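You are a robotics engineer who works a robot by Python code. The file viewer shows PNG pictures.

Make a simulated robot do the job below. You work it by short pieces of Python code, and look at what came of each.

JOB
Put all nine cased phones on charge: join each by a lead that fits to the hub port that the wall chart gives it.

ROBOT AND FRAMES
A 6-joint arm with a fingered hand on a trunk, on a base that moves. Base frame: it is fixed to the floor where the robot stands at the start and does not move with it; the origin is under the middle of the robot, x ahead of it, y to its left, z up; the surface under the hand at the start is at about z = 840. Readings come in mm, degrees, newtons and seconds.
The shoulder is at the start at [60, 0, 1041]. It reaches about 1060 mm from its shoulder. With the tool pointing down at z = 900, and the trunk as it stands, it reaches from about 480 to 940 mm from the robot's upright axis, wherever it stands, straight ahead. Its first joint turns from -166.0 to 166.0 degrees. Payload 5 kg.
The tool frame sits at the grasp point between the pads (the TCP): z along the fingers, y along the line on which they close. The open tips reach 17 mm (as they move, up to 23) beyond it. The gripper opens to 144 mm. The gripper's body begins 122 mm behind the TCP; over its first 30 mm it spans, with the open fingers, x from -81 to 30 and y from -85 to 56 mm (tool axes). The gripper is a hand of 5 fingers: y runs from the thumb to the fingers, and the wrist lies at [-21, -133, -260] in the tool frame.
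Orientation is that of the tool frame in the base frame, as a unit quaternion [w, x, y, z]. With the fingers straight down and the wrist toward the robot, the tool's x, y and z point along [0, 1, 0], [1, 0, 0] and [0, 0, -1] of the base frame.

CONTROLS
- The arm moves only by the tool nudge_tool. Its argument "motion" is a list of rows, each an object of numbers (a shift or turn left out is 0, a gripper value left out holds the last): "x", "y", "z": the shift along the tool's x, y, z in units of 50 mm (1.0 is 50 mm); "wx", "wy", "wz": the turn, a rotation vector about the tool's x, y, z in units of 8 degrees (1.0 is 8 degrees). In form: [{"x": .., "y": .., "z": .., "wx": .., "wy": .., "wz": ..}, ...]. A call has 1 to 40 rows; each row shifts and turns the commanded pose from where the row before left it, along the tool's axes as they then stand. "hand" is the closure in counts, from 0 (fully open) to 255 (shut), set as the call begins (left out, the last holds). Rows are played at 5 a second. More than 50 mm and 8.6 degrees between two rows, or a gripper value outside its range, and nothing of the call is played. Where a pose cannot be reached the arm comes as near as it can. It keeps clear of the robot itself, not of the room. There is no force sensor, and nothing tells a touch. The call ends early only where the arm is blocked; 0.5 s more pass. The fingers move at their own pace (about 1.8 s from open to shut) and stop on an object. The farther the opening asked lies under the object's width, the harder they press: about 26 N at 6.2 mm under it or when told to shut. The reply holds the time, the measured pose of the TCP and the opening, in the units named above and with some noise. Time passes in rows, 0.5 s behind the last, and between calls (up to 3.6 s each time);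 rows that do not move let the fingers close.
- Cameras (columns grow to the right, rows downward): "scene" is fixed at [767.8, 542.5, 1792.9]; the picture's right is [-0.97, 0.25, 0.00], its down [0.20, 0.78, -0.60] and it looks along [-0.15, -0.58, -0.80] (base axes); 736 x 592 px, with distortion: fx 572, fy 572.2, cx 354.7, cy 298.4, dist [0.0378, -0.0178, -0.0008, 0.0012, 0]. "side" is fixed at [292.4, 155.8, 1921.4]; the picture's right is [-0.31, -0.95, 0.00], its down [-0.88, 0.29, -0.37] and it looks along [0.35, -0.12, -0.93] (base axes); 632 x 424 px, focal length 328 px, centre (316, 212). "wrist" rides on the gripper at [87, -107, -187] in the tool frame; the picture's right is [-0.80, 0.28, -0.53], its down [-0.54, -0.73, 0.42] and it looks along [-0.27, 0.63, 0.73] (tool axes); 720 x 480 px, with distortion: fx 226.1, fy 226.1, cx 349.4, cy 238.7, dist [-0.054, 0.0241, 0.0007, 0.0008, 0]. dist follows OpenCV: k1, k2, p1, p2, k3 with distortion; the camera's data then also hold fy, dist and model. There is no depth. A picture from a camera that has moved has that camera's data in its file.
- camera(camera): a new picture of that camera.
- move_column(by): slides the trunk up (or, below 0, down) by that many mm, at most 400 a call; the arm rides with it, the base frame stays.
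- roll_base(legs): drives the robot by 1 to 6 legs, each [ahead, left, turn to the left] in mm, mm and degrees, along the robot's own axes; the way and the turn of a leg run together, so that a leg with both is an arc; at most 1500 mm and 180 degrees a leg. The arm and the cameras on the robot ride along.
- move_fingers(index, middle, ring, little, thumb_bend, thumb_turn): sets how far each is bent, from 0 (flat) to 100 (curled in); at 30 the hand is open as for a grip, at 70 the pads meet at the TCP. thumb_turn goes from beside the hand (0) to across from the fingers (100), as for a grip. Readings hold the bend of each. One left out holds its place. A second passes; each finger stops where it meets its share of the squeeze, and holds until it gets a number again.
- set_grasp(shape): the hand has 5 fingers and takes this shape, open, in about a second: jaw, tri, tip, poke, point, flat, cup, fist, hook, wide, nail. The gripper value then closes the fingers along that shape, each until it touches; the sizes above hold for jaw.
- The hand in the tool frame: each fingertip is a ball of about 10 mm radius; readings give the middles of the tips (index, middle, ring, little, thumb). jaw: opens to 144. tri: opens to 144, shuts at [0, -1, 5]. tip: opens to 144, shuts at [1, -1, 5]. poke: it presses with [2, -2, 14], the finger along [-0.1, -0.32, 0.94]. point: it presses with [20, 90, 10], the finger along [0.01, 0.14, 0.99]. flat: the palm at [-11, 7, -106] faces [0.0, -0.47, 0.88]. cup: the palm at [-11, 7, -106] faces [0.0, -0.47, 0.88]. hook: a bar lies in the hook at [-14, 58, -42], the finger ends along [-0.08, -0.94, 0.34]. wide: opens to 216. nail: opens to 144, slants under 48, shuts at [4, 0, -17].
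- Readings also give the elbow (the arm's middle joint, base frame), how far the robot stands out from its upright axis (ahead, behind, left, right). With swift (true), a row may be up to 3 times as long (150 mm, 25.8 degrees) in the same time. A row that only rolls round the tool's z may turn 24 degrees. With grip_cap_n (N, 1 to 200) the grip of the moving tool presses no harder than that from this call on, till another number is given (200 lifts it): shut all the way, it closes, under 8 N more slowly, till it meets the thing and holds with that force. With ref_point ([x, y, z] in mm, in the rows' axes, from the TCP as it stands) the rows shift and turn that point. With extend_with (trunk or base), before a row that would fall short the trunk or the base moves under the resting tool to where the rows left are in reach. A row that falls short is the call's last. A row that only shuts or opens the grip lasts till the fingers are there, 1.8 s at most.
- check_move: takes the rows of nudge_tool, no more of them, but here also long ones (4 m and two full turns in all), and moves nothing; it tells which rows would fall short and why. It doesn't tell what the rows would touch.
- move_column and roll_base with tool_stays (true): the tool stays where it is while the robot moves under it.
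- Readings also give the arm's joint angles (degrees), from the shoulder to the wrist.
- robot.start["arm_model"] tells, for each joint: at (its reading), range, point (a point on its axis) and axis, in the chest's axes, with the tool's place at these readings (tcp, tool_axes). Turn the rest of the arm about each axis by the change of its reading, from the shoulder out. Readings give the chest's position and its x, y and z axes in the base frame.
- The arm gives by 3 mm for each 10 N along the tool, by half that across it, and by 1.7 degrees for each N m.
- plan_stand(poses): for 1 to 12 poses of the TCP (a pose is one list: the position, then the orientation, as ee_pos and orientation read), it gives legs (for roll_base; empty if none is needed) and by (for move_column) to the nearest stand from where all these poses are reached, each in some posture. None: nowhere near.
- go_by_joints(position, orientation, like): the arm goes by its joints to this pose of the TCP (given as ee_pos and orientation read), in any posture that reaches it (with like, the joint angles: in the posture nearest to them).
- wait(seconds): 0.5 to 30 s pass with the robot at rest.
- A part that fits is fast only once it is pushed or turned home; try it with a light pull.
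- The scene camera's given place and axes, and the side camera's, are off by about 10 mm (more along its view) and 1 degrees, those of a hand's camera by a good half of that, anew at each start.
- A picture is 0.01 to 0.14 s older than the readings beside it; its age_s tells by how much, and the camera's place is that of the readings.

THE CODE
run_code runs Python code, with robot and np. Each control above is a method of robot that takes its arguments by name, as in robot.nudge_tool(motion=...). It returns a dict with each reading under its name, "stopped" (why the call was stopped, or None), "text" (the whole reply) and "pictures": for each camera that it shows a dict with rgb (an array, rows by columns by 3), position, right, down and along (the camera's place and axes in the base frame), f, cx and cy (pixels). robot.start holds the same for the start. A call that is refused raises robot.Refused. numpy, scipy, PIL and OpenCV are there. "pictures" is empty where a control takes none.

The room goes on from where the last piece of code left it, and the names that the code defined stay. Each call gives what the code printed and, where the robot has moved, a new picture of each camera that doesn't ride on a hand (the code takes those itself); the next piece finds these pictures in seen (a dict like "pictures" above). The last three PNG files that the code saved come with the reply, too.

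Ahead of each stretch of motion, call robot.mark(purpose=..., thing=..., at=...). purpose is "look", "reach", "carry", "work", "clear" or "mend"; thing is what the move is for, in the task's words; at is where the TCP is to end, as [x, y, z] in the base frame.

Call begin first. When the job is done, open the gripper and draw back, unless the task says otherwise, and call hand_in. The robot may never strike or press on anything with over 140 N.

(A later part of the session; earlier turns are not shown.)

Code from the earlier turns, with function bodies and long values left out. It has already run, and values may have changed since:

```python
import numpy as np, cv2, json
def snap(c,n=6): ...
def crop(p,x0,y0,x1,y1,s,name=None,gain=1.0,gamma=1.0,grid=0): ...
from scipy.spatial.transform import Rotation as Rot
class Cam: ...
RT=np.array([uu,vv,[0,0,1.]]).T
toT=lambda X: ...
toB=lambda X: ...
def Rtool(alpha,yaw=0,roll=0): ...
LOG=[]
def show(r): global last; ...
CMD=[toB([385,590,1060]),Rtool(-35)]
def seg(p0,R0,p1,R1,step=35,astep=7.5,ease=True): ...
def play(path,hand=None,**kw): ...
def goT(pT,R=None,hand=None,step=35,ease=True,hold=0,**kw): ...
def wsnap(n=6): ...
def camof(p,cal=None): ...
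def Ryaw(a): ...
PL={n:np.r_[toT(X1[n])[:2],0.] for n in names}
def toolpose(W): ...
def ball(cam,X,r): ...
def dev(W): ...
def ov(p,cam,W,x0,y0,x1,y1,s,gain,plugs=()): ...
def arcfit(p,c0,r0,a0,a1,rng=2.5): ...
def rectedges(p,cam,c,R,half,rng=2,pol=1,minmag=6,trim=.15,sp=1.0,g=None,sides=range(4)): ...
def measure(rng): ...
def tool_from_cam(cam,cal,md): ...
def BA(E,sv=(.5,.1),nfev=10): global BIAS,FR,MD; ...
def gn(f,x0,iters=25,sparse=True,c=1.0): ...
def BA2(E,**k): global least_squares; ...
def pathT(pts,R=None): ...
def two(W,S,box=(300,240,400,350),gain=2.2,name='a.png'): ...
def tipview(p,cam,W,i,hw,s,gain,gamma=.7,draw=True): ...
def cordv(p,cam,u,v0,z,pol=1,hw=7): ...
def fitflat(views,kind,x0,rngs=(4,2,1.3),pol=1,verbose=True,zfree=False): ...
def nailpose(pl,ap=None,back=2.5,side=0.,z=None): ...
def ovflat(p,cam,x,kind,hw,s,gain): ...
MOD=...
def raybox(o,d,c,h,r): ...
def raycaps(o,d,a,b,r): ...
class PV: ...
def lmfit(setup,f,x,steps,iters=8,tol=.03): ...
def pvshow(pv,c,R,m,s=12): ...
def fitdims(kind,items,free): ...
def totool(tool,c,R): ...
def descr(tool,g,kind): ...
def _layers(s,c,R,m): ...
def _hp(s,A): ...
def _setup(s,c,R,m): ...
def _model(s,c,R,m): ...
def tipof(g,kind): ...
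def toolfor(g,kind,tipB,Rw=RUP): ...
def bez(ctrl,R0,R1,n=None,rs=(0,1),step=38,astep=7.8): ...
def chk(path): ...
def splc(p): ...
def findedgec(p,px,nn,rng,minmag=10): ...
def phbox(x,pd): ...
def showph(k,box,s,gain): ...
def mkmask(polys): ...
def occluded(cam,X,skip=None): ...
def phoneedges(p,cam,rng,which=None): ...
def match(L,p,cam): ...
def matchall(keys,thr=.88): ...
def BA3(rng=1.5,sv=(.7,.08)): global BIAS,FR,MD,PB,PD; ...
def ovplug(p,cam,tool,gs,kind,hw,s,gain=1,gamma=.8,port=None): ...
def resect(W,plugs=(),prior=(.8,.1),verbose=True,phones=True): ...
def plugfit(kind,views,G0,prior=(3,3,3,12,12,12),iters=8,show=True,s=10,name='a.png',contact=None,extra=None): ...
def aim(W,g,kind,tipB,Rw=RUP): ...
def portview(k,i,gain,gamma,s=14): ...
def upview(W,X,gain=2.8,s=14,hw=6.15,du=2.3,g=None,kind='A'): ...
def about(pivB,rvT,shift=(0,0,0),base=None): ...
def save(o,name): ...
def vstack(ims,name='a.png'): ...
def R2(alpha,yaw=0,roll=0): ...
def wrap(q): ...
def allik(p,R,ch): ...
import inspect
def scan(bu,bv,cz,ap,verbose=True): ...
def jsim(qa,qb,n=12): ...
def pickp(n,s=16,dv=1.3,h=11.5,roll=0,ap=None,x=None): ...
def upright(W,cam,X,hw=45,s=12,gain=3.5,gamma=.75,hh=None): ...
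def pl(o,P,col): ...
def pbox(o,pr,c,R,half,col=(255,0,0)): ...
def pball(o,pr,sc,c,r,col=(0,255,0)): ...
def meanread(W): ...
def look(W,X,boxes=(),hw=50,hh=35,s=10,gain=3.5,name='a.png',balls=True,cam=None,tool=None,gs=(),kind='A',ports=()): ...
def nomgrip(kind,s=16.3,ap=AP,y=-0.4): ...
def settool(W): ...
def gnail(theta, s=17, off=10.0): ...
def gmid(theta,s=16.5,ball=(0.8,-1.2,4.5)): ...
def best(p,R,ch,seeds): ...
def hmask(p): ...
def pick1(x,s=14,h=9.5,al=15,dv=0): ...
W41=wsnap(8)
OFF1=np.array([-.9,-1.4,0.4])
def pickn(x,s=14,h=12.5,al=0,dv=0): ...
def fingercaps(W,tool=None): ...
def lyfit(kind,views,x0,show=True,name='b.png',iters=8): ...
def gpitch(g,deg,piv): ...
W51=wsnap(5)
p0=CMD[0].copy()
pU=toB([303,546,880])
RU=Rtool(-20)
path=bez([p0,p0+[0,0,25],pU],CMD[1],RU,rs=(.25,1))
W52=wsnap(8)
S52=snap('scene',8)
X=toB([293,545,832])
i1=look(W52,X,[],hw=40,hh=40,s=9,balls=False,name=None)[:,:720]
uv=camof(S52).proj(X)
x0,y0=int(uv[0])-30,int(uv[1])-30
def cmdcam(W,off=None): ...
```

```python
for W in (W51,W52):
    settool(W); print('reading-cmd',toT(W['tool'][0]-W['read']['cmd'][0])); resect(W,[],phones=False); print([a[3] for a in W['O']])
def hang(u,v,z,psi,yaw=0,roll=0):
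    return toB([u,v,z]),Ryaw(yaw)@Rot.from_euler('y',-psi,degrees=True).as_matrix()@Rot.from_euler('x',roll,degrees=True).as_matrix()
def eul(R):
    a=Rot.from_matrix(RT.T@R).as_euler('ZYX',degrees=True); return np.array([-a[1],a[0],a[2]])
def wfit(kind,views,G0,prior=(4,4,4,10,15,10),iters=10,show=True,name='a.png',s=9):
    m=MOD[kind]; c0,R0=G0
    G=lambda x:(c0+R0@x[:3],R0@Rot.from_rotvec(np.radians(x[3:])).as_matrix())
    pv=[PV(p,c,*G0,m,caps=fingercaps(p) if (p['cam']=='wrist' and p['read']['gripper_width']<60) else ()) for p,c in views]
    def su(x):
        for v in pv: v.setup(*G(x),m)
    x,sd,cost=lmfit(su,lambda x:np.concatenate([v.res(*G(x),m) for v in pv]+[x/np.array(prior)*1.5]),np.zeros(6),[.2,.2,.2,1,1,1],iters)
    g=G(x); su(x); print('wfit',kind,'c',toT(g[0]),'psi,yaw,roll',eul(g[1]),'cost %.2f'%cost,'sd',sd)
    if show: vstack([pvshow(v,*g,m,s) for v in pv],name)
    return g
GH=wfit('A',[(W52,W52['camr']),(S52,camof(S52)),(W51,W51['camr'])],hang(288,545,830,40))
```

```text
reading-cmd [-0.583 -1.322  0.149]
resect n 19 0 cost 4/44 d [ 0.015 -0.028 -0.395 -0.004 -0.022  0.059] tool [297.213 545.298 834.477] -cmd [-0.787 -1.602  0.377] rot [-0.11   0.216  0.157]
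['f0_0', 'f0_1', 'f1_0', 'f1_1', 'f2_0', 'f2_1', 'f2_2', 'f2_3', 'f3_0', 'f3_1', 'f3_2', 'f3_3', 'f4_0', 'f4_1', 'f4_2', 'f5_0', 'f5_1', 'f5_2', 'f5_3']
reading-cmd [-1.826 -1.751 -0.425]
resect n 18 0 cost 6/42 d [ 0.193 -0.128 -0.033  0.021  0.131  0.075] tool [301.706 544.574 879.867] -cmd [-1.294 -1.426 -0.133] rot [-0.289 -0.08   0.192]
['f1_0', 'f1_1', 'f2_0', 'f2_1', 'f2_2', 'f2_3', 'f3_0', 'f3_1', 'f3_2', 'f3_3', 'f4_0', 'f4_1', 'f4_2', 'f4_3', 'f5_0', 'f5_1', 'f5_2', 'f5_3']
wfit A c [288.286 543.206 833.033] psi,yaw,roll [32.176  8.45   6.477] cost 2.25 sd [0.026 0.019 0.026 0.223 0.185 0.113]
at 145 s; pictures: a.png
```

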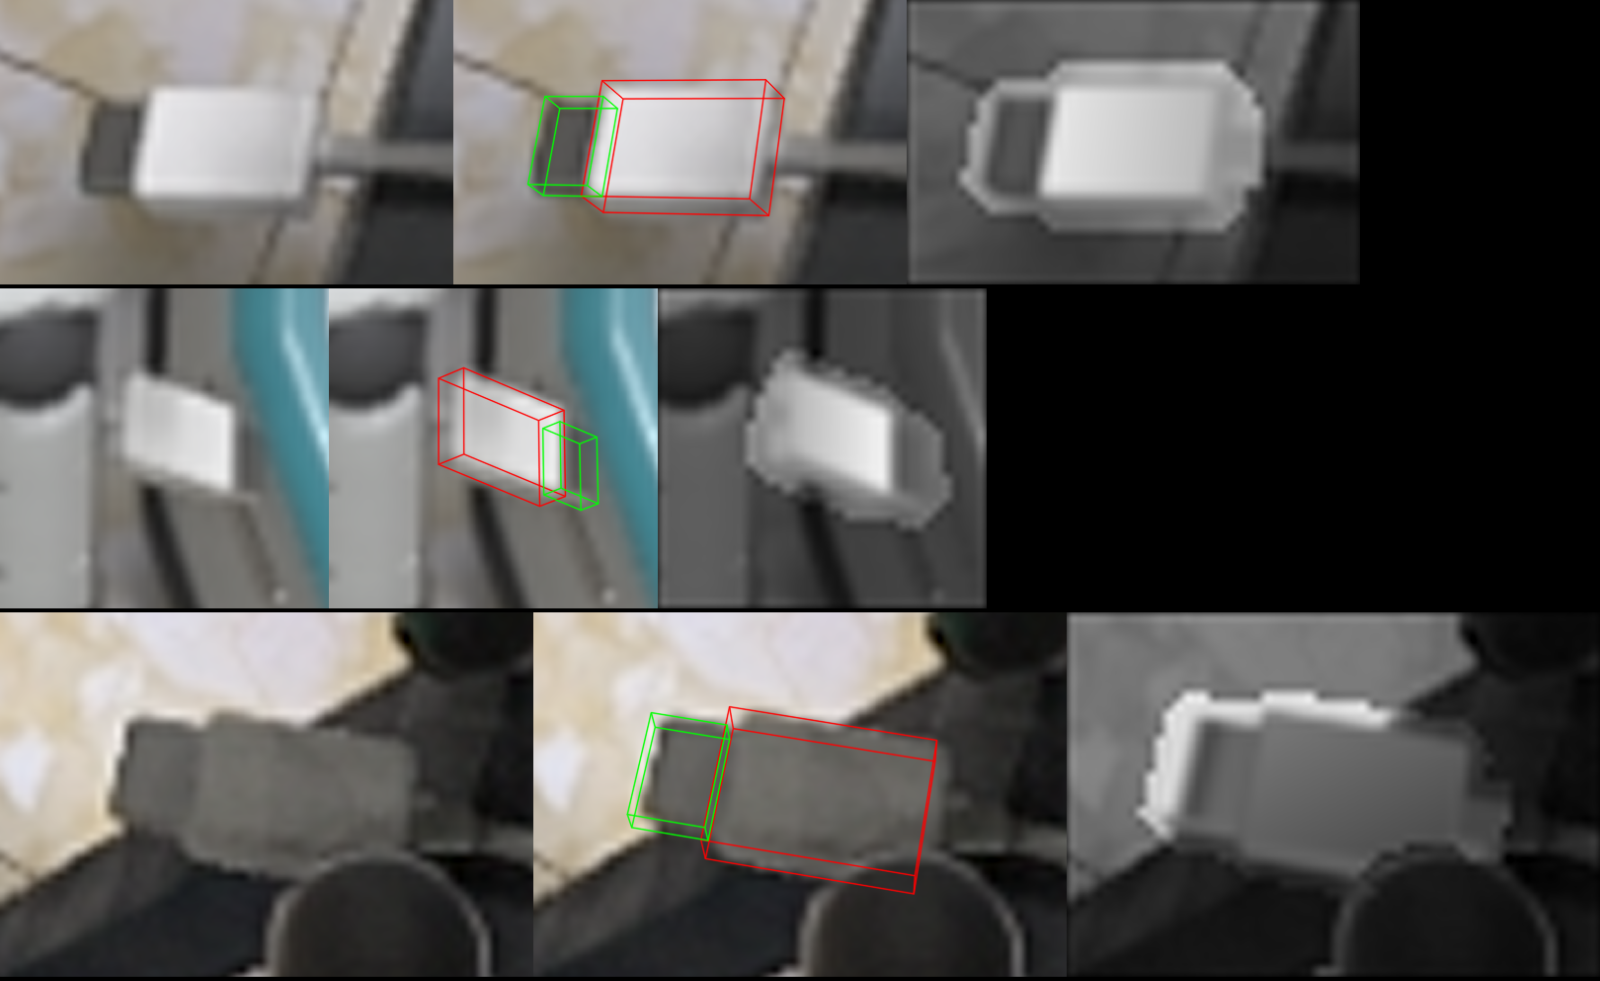

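```python
GH=wfit('A',[(W52,W52['camr']),(S52,camof(S52))],GH,show=False)
W53=wsnap(4); S53=snap('scene',4); W53['camr']=W52['camr']; W53['tool']=W52['tool']
print([r['taken'] for r in W52['reads']][::3],[r['taken'] for r in W53['reads']][::3])
GH2=wfit('A',[(W53,W53['camr']),(S53,camof(S53))],GH)
```

```text
wfit A c [288.88  543.016 832.518] psi,yaw,roll [27.337 10.344  0.511] cost 1.97 sd [0.028 0.024 0.039 0.248 0.175 0.118]
['', '', ''] ['', '']
wfit A c [288.88  543.005 832.515] psi,yaw,roll [27.35  10.248  0.604] cost 1.98 sd [0.025 0.024 0.039 0.243 0.181 0.116]
at 149 s; pictures: a.png
```

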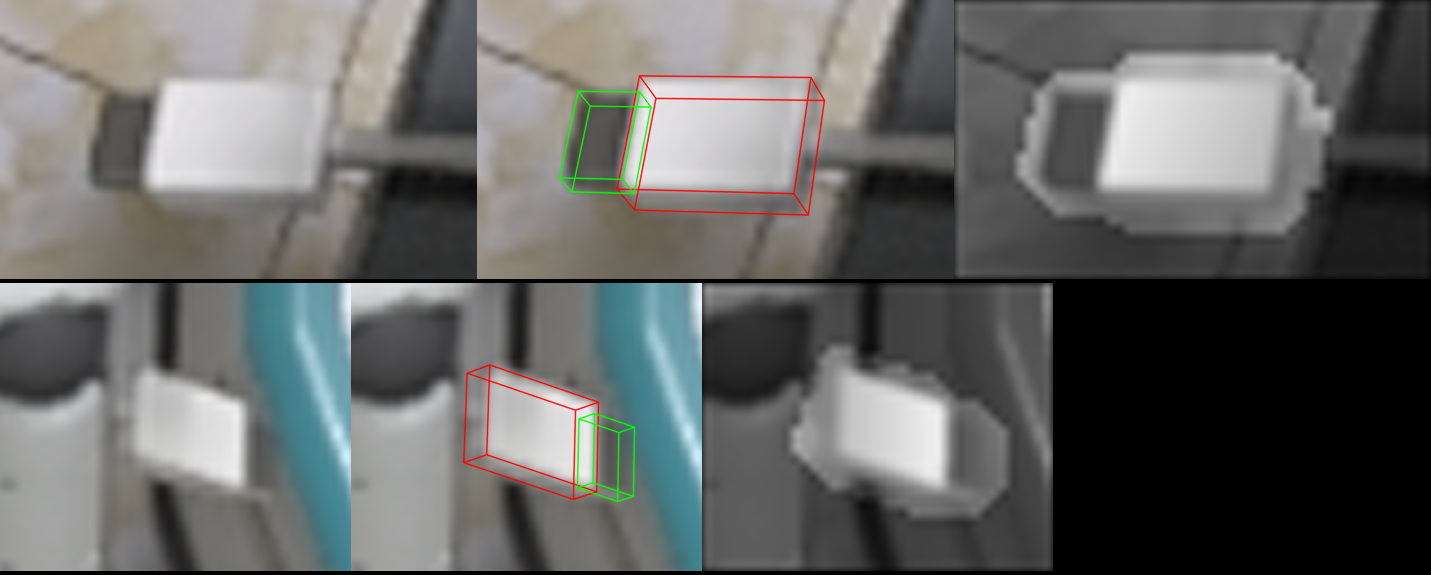

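```python
OFF1=np.array([-1.0,-1.4,0.2]); BALL=np.array([0.8,-1.0,4.8])
def pinchpose(G,s,theta):
    """command for a flank pinch of the plug at world pose G"""
    g=gmid(theta,s,BALL); R=G[1]@g[1].T; return G[0]-R@g[0]-toB(OFF1),R
p1,R1=pinchpose(GH2,13,54); print(toT(p1),RT.T@R1)
pa=p1-R1[:,2]*22
path=seg(CMD[0],CMD[1],pa,R1,step=5)+seg(pa,R1,p1,R1,step=8); chk(path)
r=play(path,hand=212)
W54=wsnap(4); resect(W54,[],phones=False); i1=look(W54,GH2[0],[],hw=35,hh=30,s=10,name=None,cam=W54['camr'],tool=W54['tool'],gs=[totool(W54['tool'],*GH2)])
r=play([tuple(CMD)]*2,hand=255,grip_cap_n=4)
W55=wsnap(4); resect(W55,[],phones=False); i2=look(W55,GH2[0],[],hw=35,hh=30,s=10,name=None,cam=W55['camr'],tool=W55['tool'],gs=[totool(W55['tool'],*GH2)])
save(np.hstack([i1,i2]),'a.png')
```

```text
[292.066 545.78  837.409] [[-0.972 -0.183 -0.15 ]
 [-0.182  0.983 -0.018]
 [ 0.15   0.009 -0.989]]
   rows 10 max joint step 4 smin 0.35 [   7.   21.  118. -110.  -64.   78.] [  10.   24.  123. -108.  -55.   97.] cam z min 1034
t 153.1 T [291.536 546.015 835.7  ] alpha -8.5 y [-0.187  0.982  0.007] w 28.4 stop None q [6.7, 23.7, 0.0, 122.5, -108.1, -55.3, 77.7] chest [50.1, 201.9, 1100.2]
   n 10 cmd [292.066 545.78  837.409] meas-cmd [-0.53   0.235 -1.709] rot [-0.106 -0.058  0.251] tips [0.6, 15.5, 4.0] [1.3, -23.8, 2.7]
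resect n 18 0 cost 8/42 d [-0.03  -0.308 -0.03   0.066  0.012  0.124] tool [292.01  544.189 837.369] -cmd [-0.056 -1.591 -0.04 ] rot [-0.113  0.037  0.161]
t 154.3 T [291.591 545.931 836.   ] alpha -8.5 y [-0.187  0.982  0.007] w 19.6 stop None q [6.7, 23.6, 0.0, 122.5, -108.1, -55.2, 77.7] chest [50.1, 201.9, 1100.2]
   n 2 cmd [292.066 545.78  837.409] meas-cmd [-0.476  0.151 -1.409] rot [-0.106 -0.058  0.251] tips [2.1, 12.7, 5.2] [0.9, -23.8, 3.5]
resect n 18 0 cost 8/42 d [-0.013 -0.313 -0.028  0.065  0.016  0.127] tool [292.105 544.048 837.588] -cmd [ 0.039 -1.732  0.179] rot [-0.113  0.019  0.136]
at 154 s; pictures: scene, side, a.png
```

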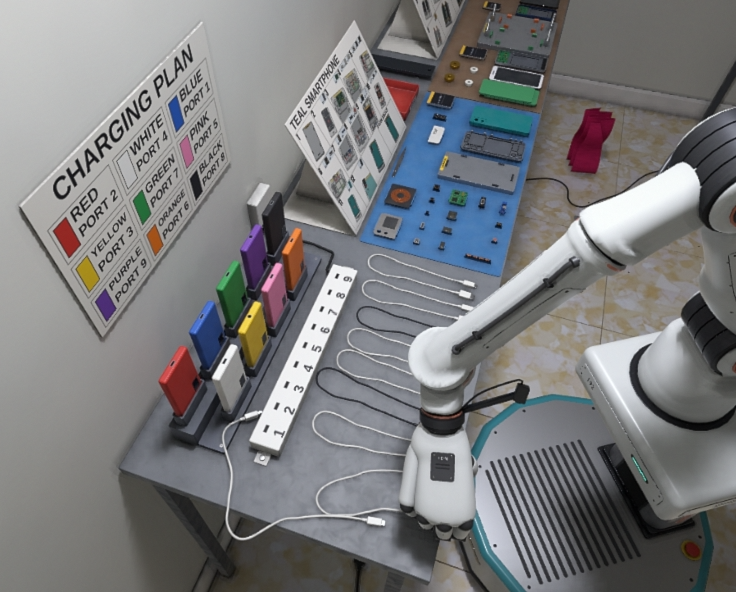

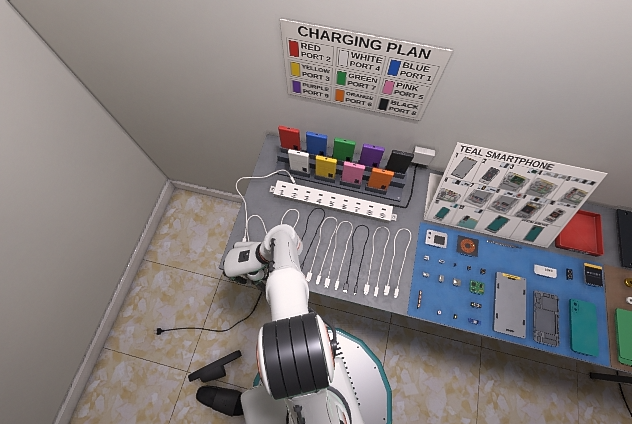

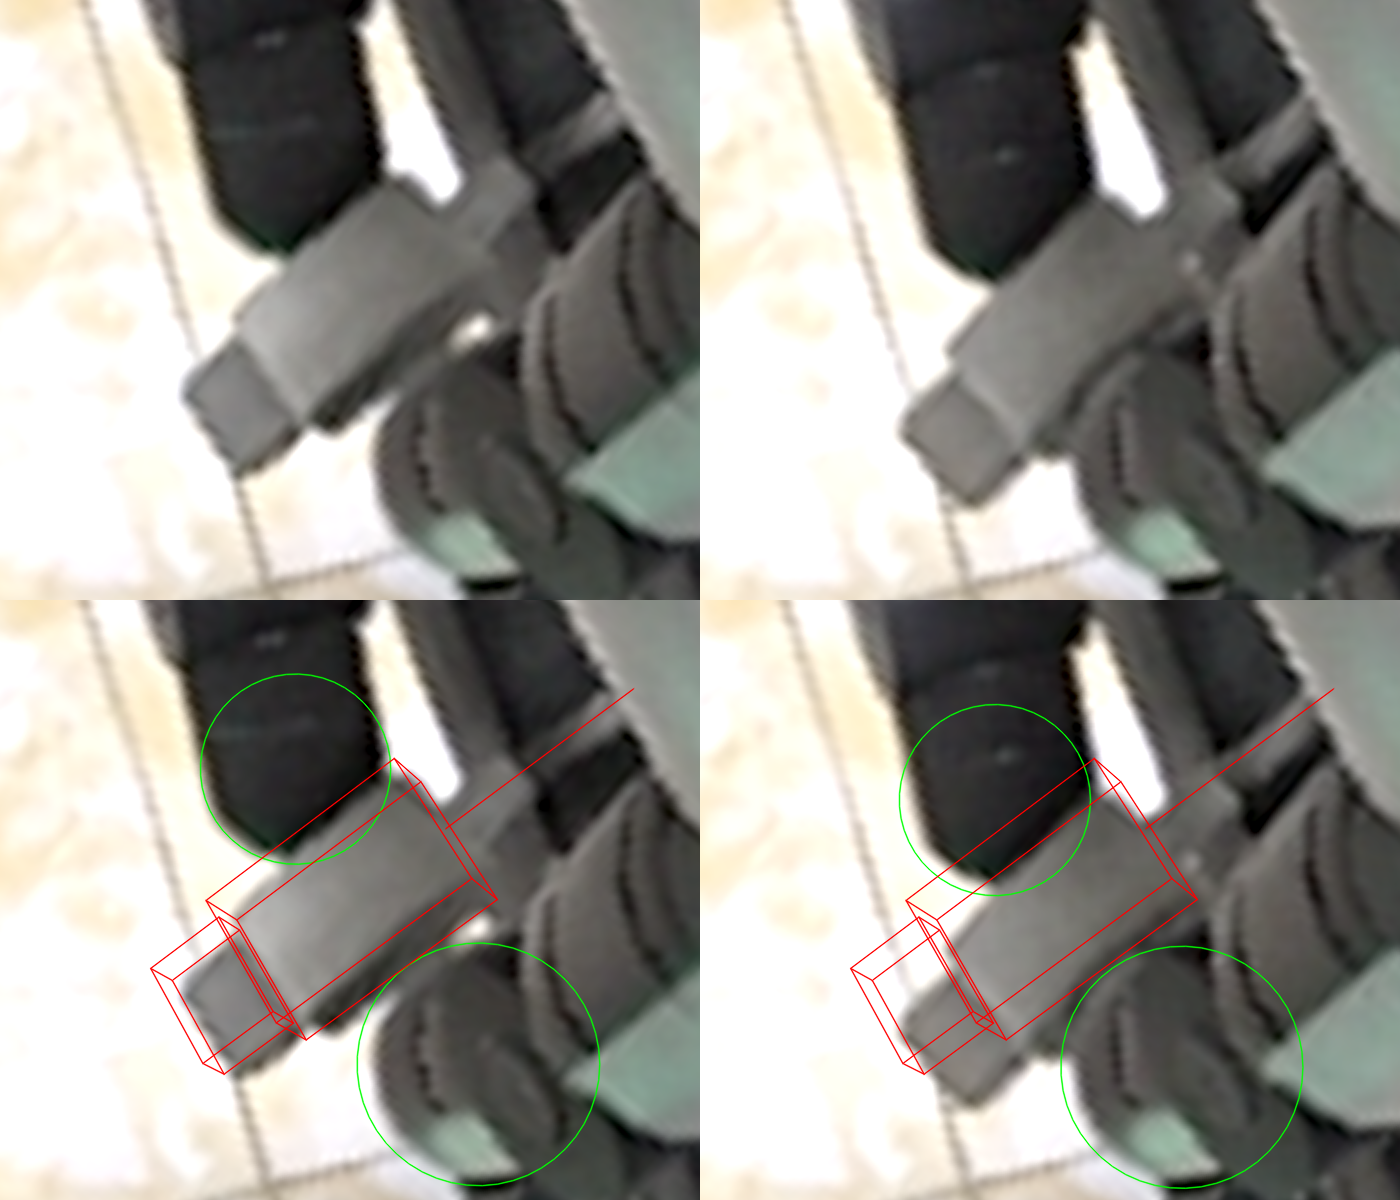

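```python
r=goT(toT(CMD[0])+[-10,0,-7],step=6)
r=play([tuple(CMD)]*2,hand=200,grip_cap_n=26)
W56=wsnap(4); resect(W56,[],phones=False); i2=look(W56,toB([282,543,822]),[],hw=40,hh=35,s=10,cam=W56['camr'],tool=W56['tool'])
```

```text
t 155.4 T [281.698 544.655 830.4  ] alpha -8.5 y [-0.187  0.982  0.01 ] w 16.5 stop None q [6.1, 23.7, 0.0, 124.1, -106.9, -54.0, 75.6] chest [50.1, 201.9, 1100.2]
   n 3 cmd [282.066 545.78  830.409] meas-cmd [-0.368 -1.125 -0.009] rot [ 0.042 -0.122  0.241] tips [2.1, 12.7, 5.2] [-0.1, -22.9, 4.7]
t 157.2 T [281.668 544.516 830.4  ] alpha -8.6 y [-0.187  0.982  0.009] w 31.9 stop None q [6.1, 23.7, 0.0, 124.1, -106.9, -54.0, 75.7] chest [50.1, 201.9, 1100.2]
   n 2 cmd [282.066 545.78  830.409] meas-cmd [-0.398 -1.263 -0.009] rot [-0.    -0.016  0.243] tips [0.0, 25.0, 5.5] [0.3, -27.2, 4.3]
resect n 18 0 cost 8/42 d [-0.052  0.042 -0.189 -0.023 -0.024  0.032] tool [281.02  544.444 830.306] -cmd [-1.046 -1.336 -0.103] rot [-0.128 -0.02   0.163]
at 157 s; pictures: scene, side, a.png
```

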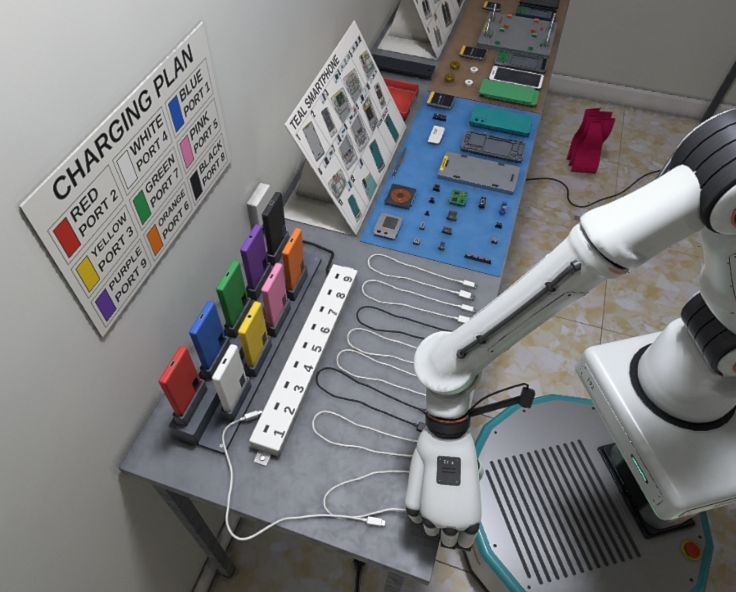

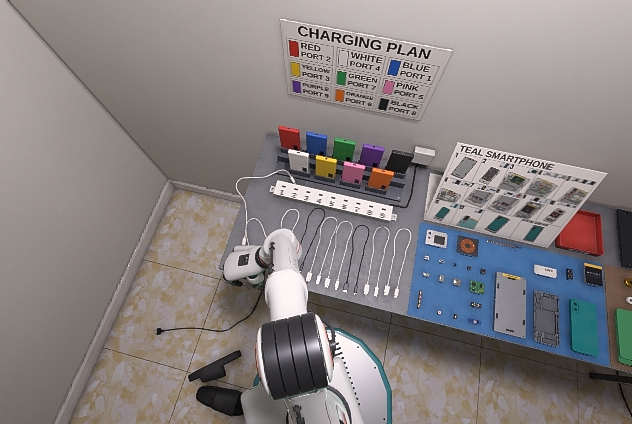

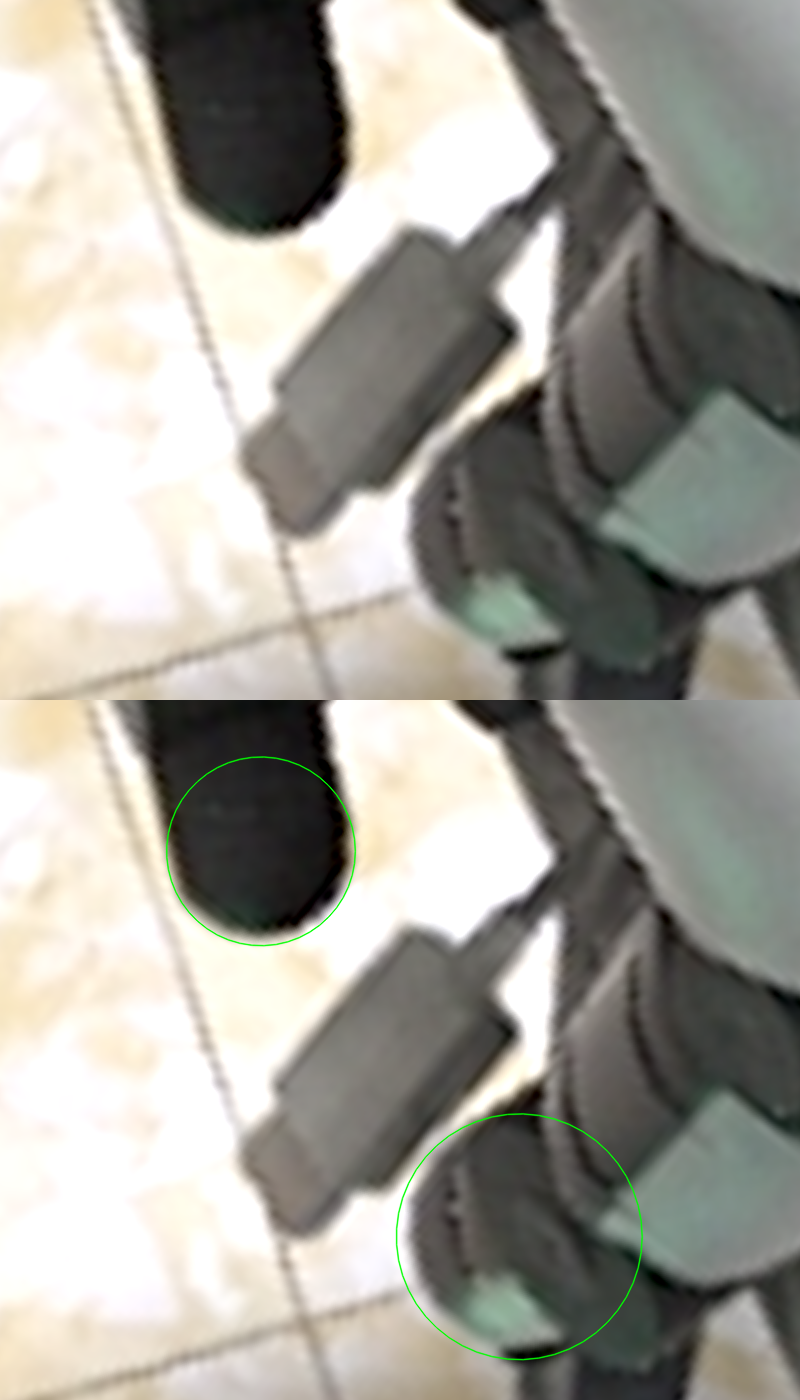

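```python
S56=snap('scene',6); X=toB([283,543,824]); uv=camof(S56).proj(X); x0,y0=int(uv[0])-30,int(uv[1])-30
save(crop(S56,x0,y0,x0+60,y0+60,10),'b.png')
for G0_ in (hang(283,542,824,42,10,-10),hang(283,542,824,42,10,10)):
    G56=wfit('A',[(W56,W56['camr'])],G0_,prior=(2,2,2,10,10,5),iters=14)
```

```text
wfit A c [281.506 541.373 824.358] psi,yaw,roll [ 36.135  18.436 -12.762] cost 2.85 sd [0.057 0.064 0.077 0.19  0.17  0.15 ]
wfit A c [281.789 542.532 821.972] psi,yaw,roll [38.193 17.871 23.43 ] cost 3.03 sd [0.038 0.014 0.033 0.192 0.23  0.081]
at 157 s; pictures: b.png, a.png
```

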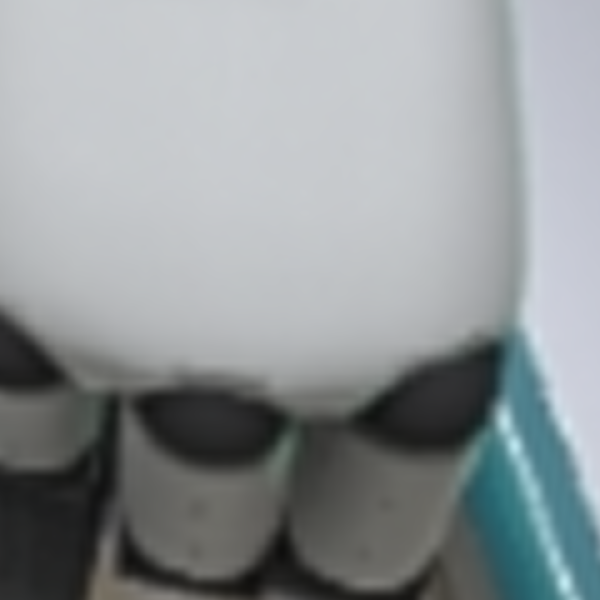

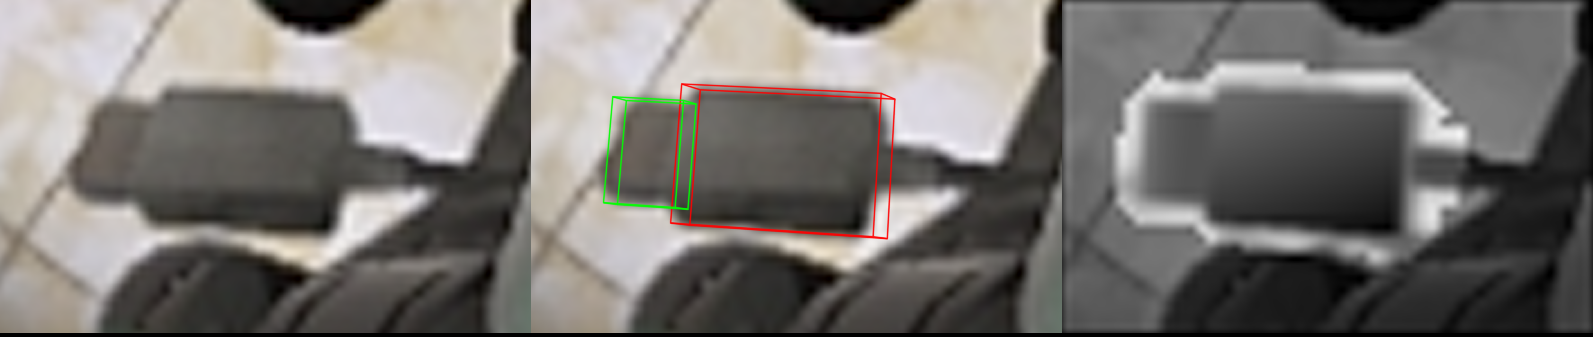

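```python
robot.mark(purpose='look',thing='hub plug of lead 2',at=toB([303,546,872]).round().tolist())
p0=CMD[0].copy(); pU=toB([301,547,872]); RU=Rtool(-20,8)
path=bez([p0,p0+toB([2,0,25]),pU],CMD[1],RU,rs=(.3,1)); chk(path)
r=play(path,hand=185)
W57=wsnap(8); S57=snap('scene',8); resect(W57,[],phones=False)
G57=wfit('A',[(W57,W57['camr']),(S57,camof(S57)),(W56,W56['camr'])],hang(281.5,541.4,824.4,37,15,-12),prior=(3,3,3,10,10,10),iters=14)
```

```text
rows 3 max joint step 11 smin 0.36 [   6.   22.  113. -111.  -69.   79.] [   9.   27.  124. -108.  -55.   98.] cam z min 1042
t 158.3 T [300.258 546.891 870.2  ] alpha -20.0 y [-0.142  0.99  -0.003] w 38.5 stop None q [8.5, 27.0, 0.0, 113.0, -111.2, -69.6, 98.2] chest [50.4, 201.8, 1100.2]
   n 3 cmd [301. 547. 872.] meas-cmd [-0.742 -0.109 -1.8  ] rot [-0.221  0.203  0.18 ] tips [0.3, 29.2, 6.4] [0.3, -31.5, 3.6]
resect n 16 0 cost 5/38 d [-0.04   0.166 -0.061 -0.08  -0.008  0.003] tool [299.957 546.622 871.285] -cmd [-1.043 -0.378 -0.715] rot [-0.143  0.255  0.225]
wfit A c [281.458 541.738 823.123] psi,yaw,roll [40.055 15.197 -5.19 ] cost 2.99 sd [0.027 0.021 0.028 0.184 0.105 0.095]
at 158 s; pictures: scene, side, a.png
```

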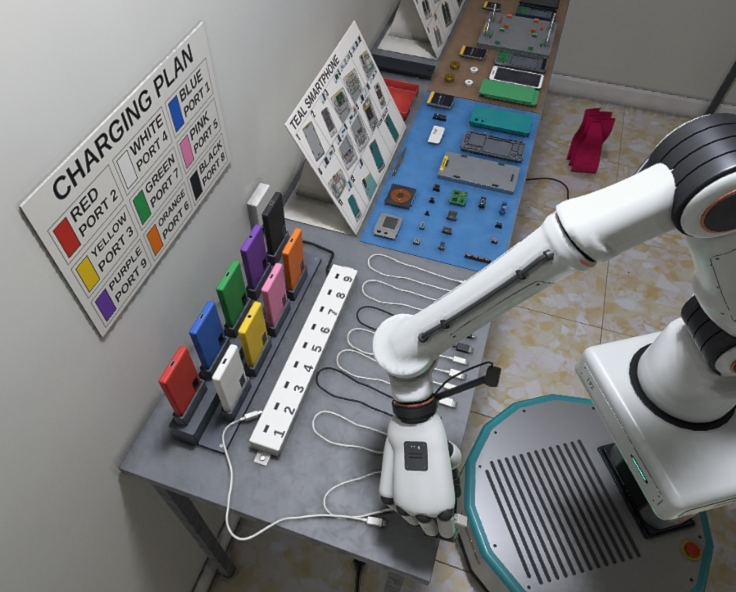

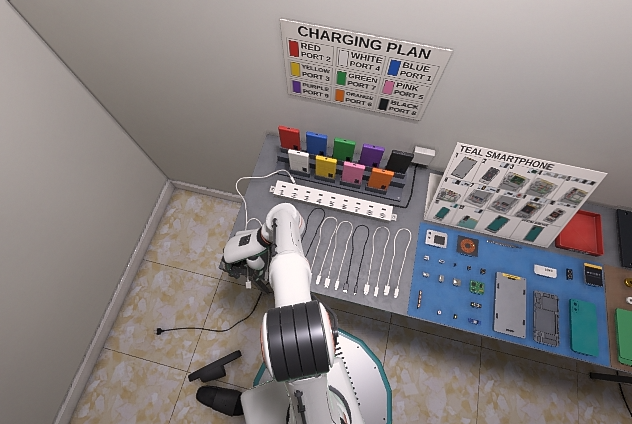

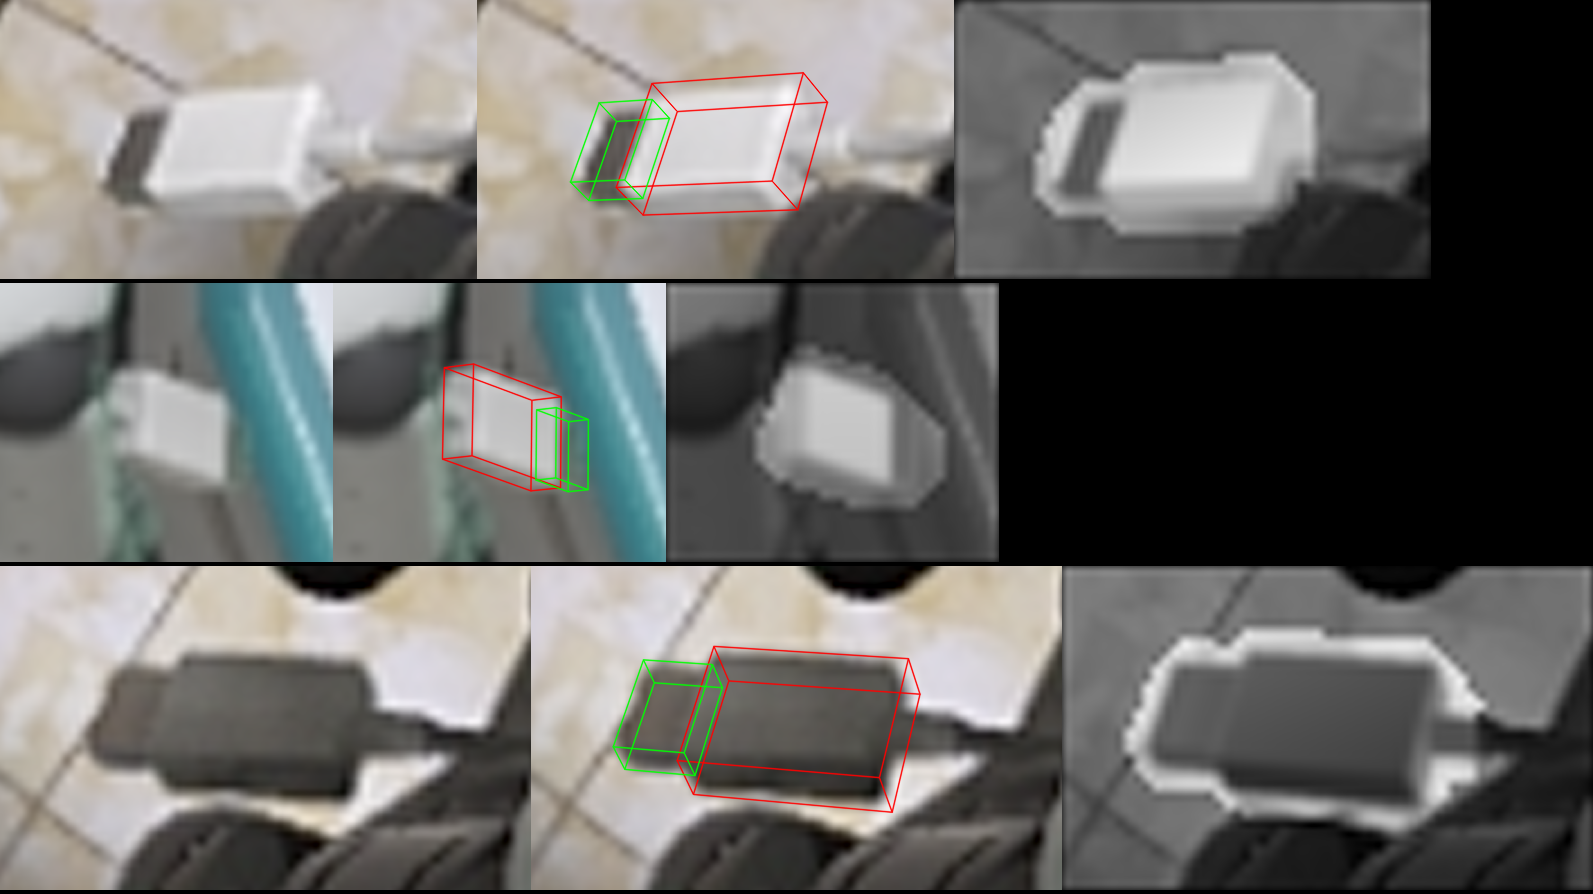

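```python
def lin(p,gam):
    q={k:v for k,v in p.items() if k not in('g','spl','gray')}; q['f32']=(np.maximum(p['f32'],0)/100)**gam*100; return q
print([k for k in W56.keys()])
```

```text
['position', 'right', 'down', 'along', 'f', 'cx', 'cy', 'fy', 'dist', 'model', 'age_s', 'rgb', 'f32', 'reads', 'cam', 'read', 'g', 'gs', 'camr', 'd', 'tool', 'O']
at 158 s; pictures: none, as the robot has not moved
```

```python
def lin(p,gam):
    q={k:v for k,v in p.items() if k not in('g','gs')}; q['f32']=(np.maximum(p['f32'],0)/100)**gam*100; return q
def dimfit(p,c,G0,kind='A',free=(0,1,4,5),caps=()):
    m0=MOD[kind].copy(); c0,R0=G0; a=c0-c.pos; a/=np.linalg.norm(a); e1=R0[:,0]-a*(a@R0[:,0]); e1/=np.linalg.norm(e1); e2=np.cross(a,e1)
    def P(x):
        m=m0.copy(); m[list(free)]+=x[3:]; 
        m[2]+=x[3+list(free).index(1)]; m[6]+=x[3+list(free).index(5)]
        return c0+e1*x[0]+e2*x[1],Rot.from_rotvec(a*np.radians(x[2])).as_matrix()@R0,m
    v=PV(p,c,c0,R0,m0,caps=caps)
    x,sd,cost=lmfit(lambda x:v.setup(*P(x)),lambda x:v.res(*P(x)),np.zeros(3+len(free)),[.2,.2,1]+[.15]*len(free),10)
    return x,P(x)[2],cost
for gam in (1,1.6,2.2):
    for nm,W,G_ in (('dark56',W56,G57),('bright57',W57,G57),('bright53',W53,GH2)):
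        x,m,cost=dimfit(lin(W,gam),W['camr'],G_,caps=fingercaps(W) if W['read']['gripper_width']<60 else ()); print(gam,nm,x[:3],m[:7],'%.2f'%cost)
    x,m,cost=dimfit(lin(W41,gam),W41['camr'],(toB([PL['A5'][0],PL['A5'][1],844.4]),Ryaw(PL['A5'][2]))); print(gam,'A5',x[:3],m[:7],'%.2f'%cost)
```

```text
1 dark56 [-0.567 -0.077 -0.593] [11.541  7.889  3.439  1.     8.596  5.911  2.111] 2.28
1 bright57 [-0.206  0.801  0.26 ] [12.11   7.789  3.339  1.     9.236  5.789  1.989] 2.35
1 bright53 [-0.089 -0.058 -0.315] [12.131  7.949  3.499  1.     8.274  6.137  2.337] 1.69
1 A5 [-0.255 -0.043  0.508] [11.993  8.178  3.728  1.     8.401  5.919  2.119] 1.66
1.6 dark56 [-0.522 -0.054 -0.614] [11.596  7.971  3.521  1.     8.696  6.041  2.241] 2.19
1.6 bright57 [-0.11   0.744  0.339] [12.029  7.775  3.325  1.     9.543  5.821  2.021] 2.96
1.6 bright53 [-0.07  -0.052  0.045] [12.039  7.822  3.372  1.     8.432  6.129  2.329] 1.51
1.6 A5 [-0.303 -0.041  0.475] [11.978  8.114  3.664  1.     8.271  5.853  2.053] 1.86
2.2 dark56 [-0.575 -0.049 -0.671] [11.724  8.066  3.616  1.     8.647  6.045  2.245] 2.14
2.2 bright57 [-0.126  0.777  0.018] [12.025  7.75   3.3    1.     9.426  6.025  2.225] 3.20
2.2 bright53 [-0.039 -0.097  0.029] [11.965  7.766  3.316  1.     8.524  6.261  2.461] 1.39
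2.2 A5 [-0.393 -0.029  0.074] [11.894  7.989  3.539  1.     8.099  5.698  1.898] 1.95
at 158 s; pictures: none, as the robot has not moved
```

```python
p1,R1=pinchpose(G57,16.5,33); print(toT(p1),RT.T@R1)
robot.mark(purpose='reach',thing='hub plug of lead 2',at=p1.round().tolist())
pa=p1-R1[:,2]*20
path=seg(CMD[0],CMD[1],pa,R1,step=12)+seg(pa,R1,p1,R1,step=9); chk(path)
r=play(path,hand=208)
W58=wsnap(6); resect(W58,[],phones=False); i1=look(W58,G57[0],[],hw=35,hh=32,s=10,name='b.png',cam=W58['camr'],tool=W58['tool'],gs=[totool(W58['tool'],*G57)])
G58=wfit('A',[(W57,W57['camr']),(S57,camof(S57)),(W58,W58['camr'])],G57,prior=(3,3,3,10,10,10),iters=10)
gt=totool(W58['tool'],*G58); ft=np.array(last['fingertips']); print('balls in plug',gt[1].T@(ft[0]-gt[0]),gt[1].T@(ft[4]-gt[0]))
```

```text
[287.625 545.756 830.102] [[-0.941 -0.205 -0.27 ]
 [-0.177  0.976 -0.124]
 [ 0.289 -0.069 -0.955]]
   rows 6 max joint step 2 smin 0.39 [   5.   27.  114. -116.  -68.   93.] [   8.   29.  115. -113.  -61.   97.] cam z min 1041
t 159.9 T [287.264 545.992 831.4  ] alpha -15.8 y [-0.204  0.976 -0.072] w 27.5 stop None q [5.2, 28.9, 0.0, 115.2, -115.4, -61.5, 92.9] chest [50.3, 201.9, 1100.2]
   n 6 cmd [287.625 545.756 830.102] meas-cmd [-0.361  0.236  1.298] rot [-0.154  0.053 -0.046] tips [-0.5, 22.1, 6.3] [-0.3, -23.6, 4.2]
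resect n 16 0 cost 5/38 d [ 0.105 -0.084  0.073  0.023  0.052  0.019] tool [287.531 544.698 831.448] -cmd [-0.094 -1.058  1.346] rot [-0.143  0.105 -0.093]
wfit A c [281.801 541.304 822.353] psi,yaw,roll [39.574 15.269 -7.679] cost 2.38 sd [0.029 0.019 0.028 0.167 0.108 0.103]
balls in plug [ 5.788 23.604  0.139] [  7.363 -22.114  -0.374]
at 160 s; pictures: scene, side, b.png, a.png
```

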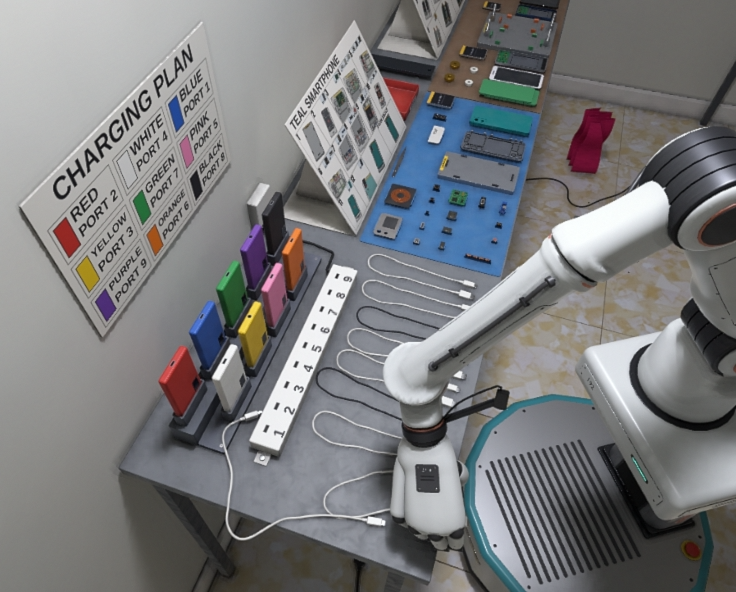

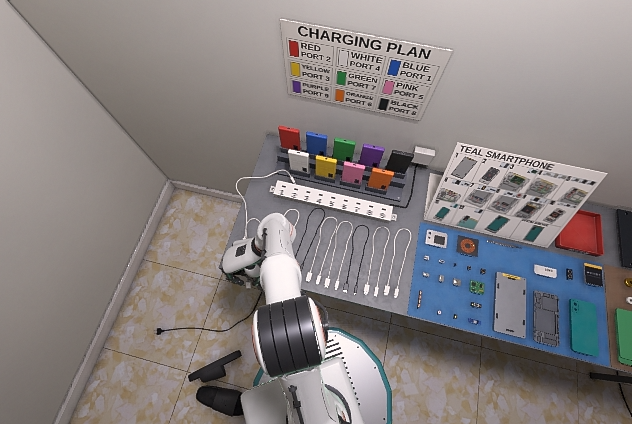

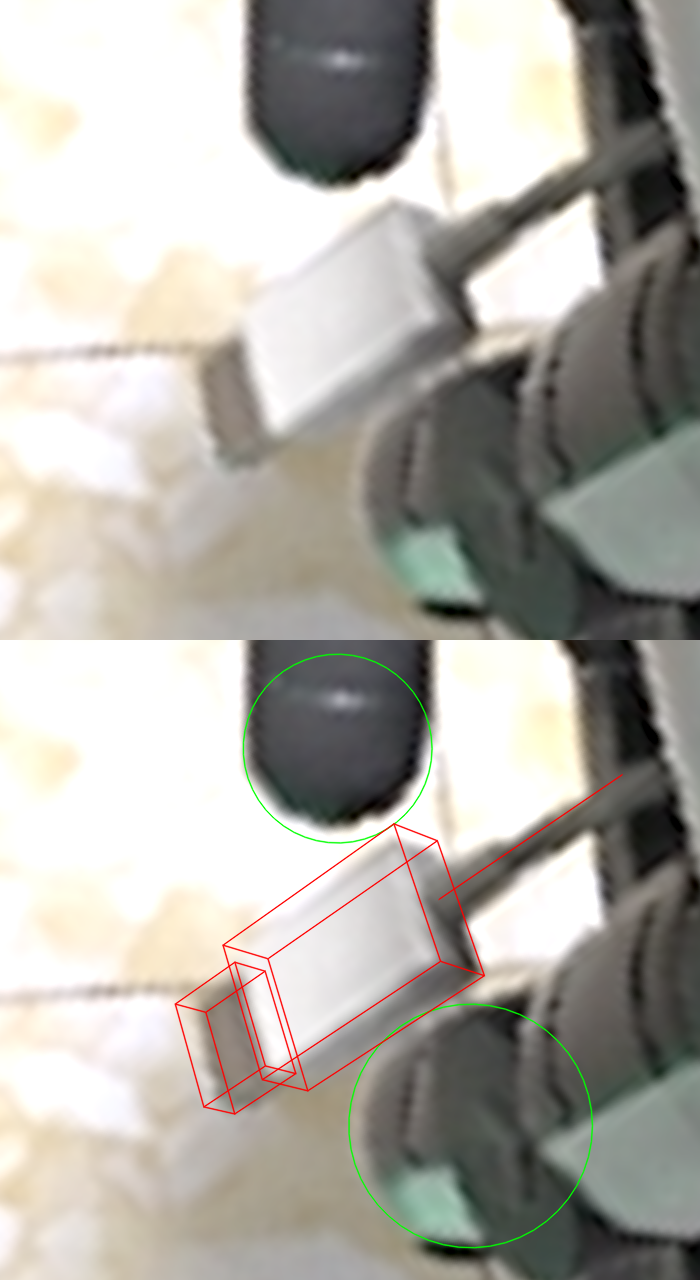

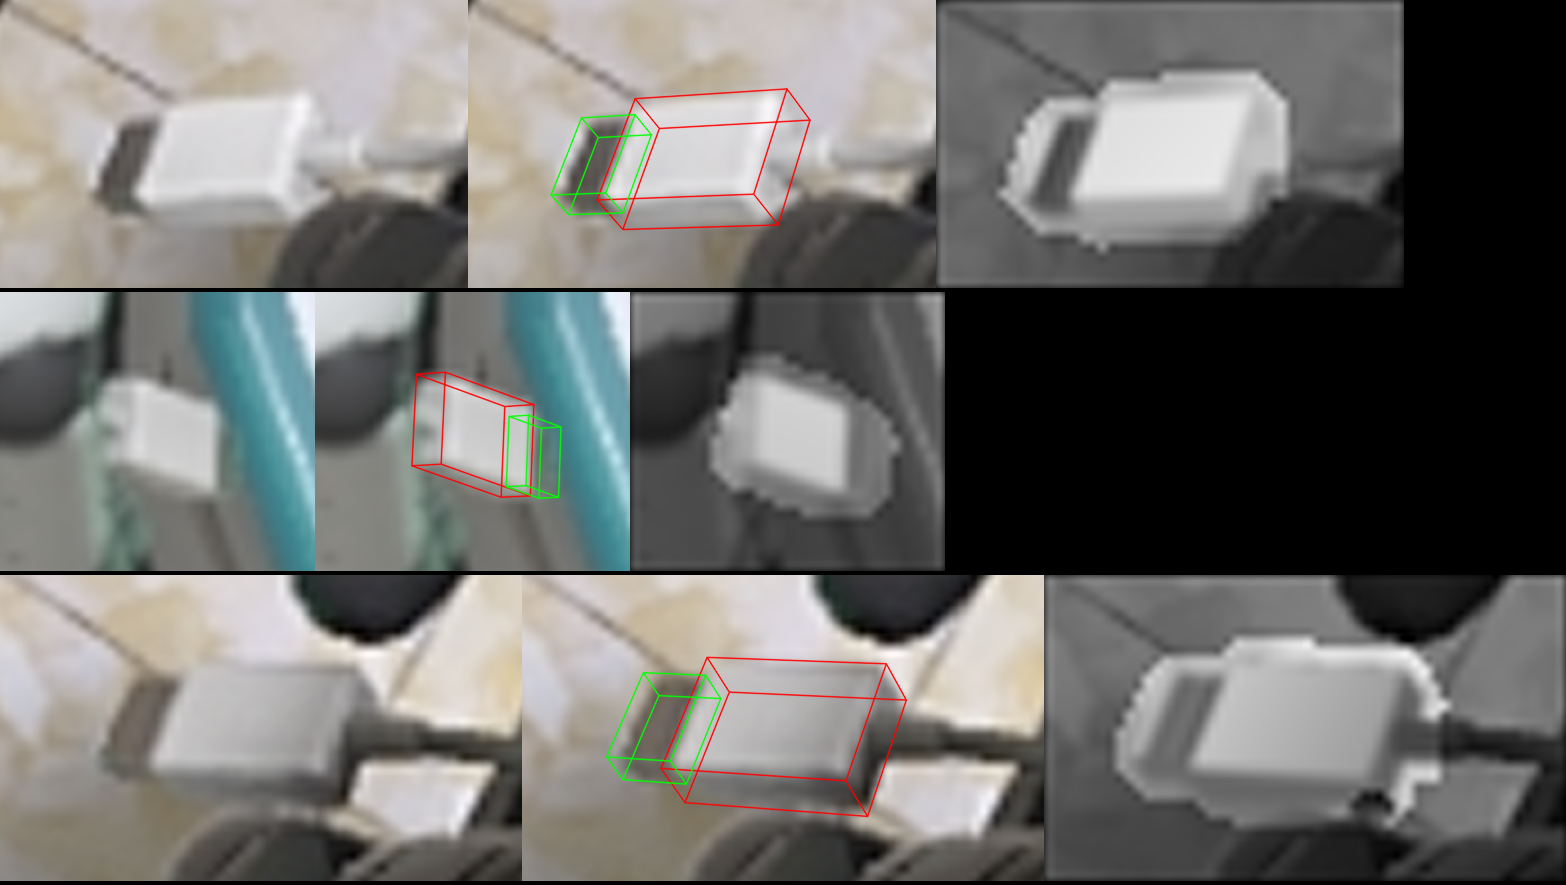

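```python
r=play([tuple(CMD)]*2,hand=255,grip_cap_n=20)
W59=wsnap(6); resect(W59,[],phones=False); i1=look(W59,G57[0],[],hw=35,hh=32,s=10,name='b.png',cam=W59['camr'],tool=W59['tool'],gs=[totool(W59['tool'],*G58)])
G59=wfit('A',[(W59,W59['camr'])],G58,prior=(1,1,.5,5,3,5),iters=10)
g59=totool(W59['tool'],*G59); ft=np.array(last['fingertips']); print('balls in plug',g59[1].T@(ft[0]-g59[0]),g59[1].T@(ft[4]-g59[0]))
```

```text
t 161.6 T [287.348 546.046 831.7  ] alpha -15.9 y [-0.202  0.977 -0.07 ] w 13.5 stop None q [5.2, 28.8, 0.0, 115.2, -115.4, -61.5, 92.9] chest [50.3, 201.9, 1100.2]
   n 2 cmd [287.625 545.756 830.102] meas-cmd [-0.277  0.29   1.598] rot [-0.063  0.086 -0.174] tips [1.0, 13.3, 4.0] [-0.3, -17.4, 3.8]
resect n 16 0 cost 5/38 d [ 0.12  -0.078  0.044  0.02   0.06   0.024] tool [287.649 544.767 831.708] -cmd [ 0.024 -0.988  1.606] rot [-0.126  0.062 -0.141]
wfit A c [282.164 542.066 823.583] psi,yaw,roll [ 39.714  17.464 -10.505] cost 1.99 sd [0.04  0.03  0.037 0.336 0.246 0.184]
balls in plug [ 6.361 13.954  2.042] [  6.274 -16.632  -0.915]
at 162 s; pictures: scene, side, b.png, a.png
```

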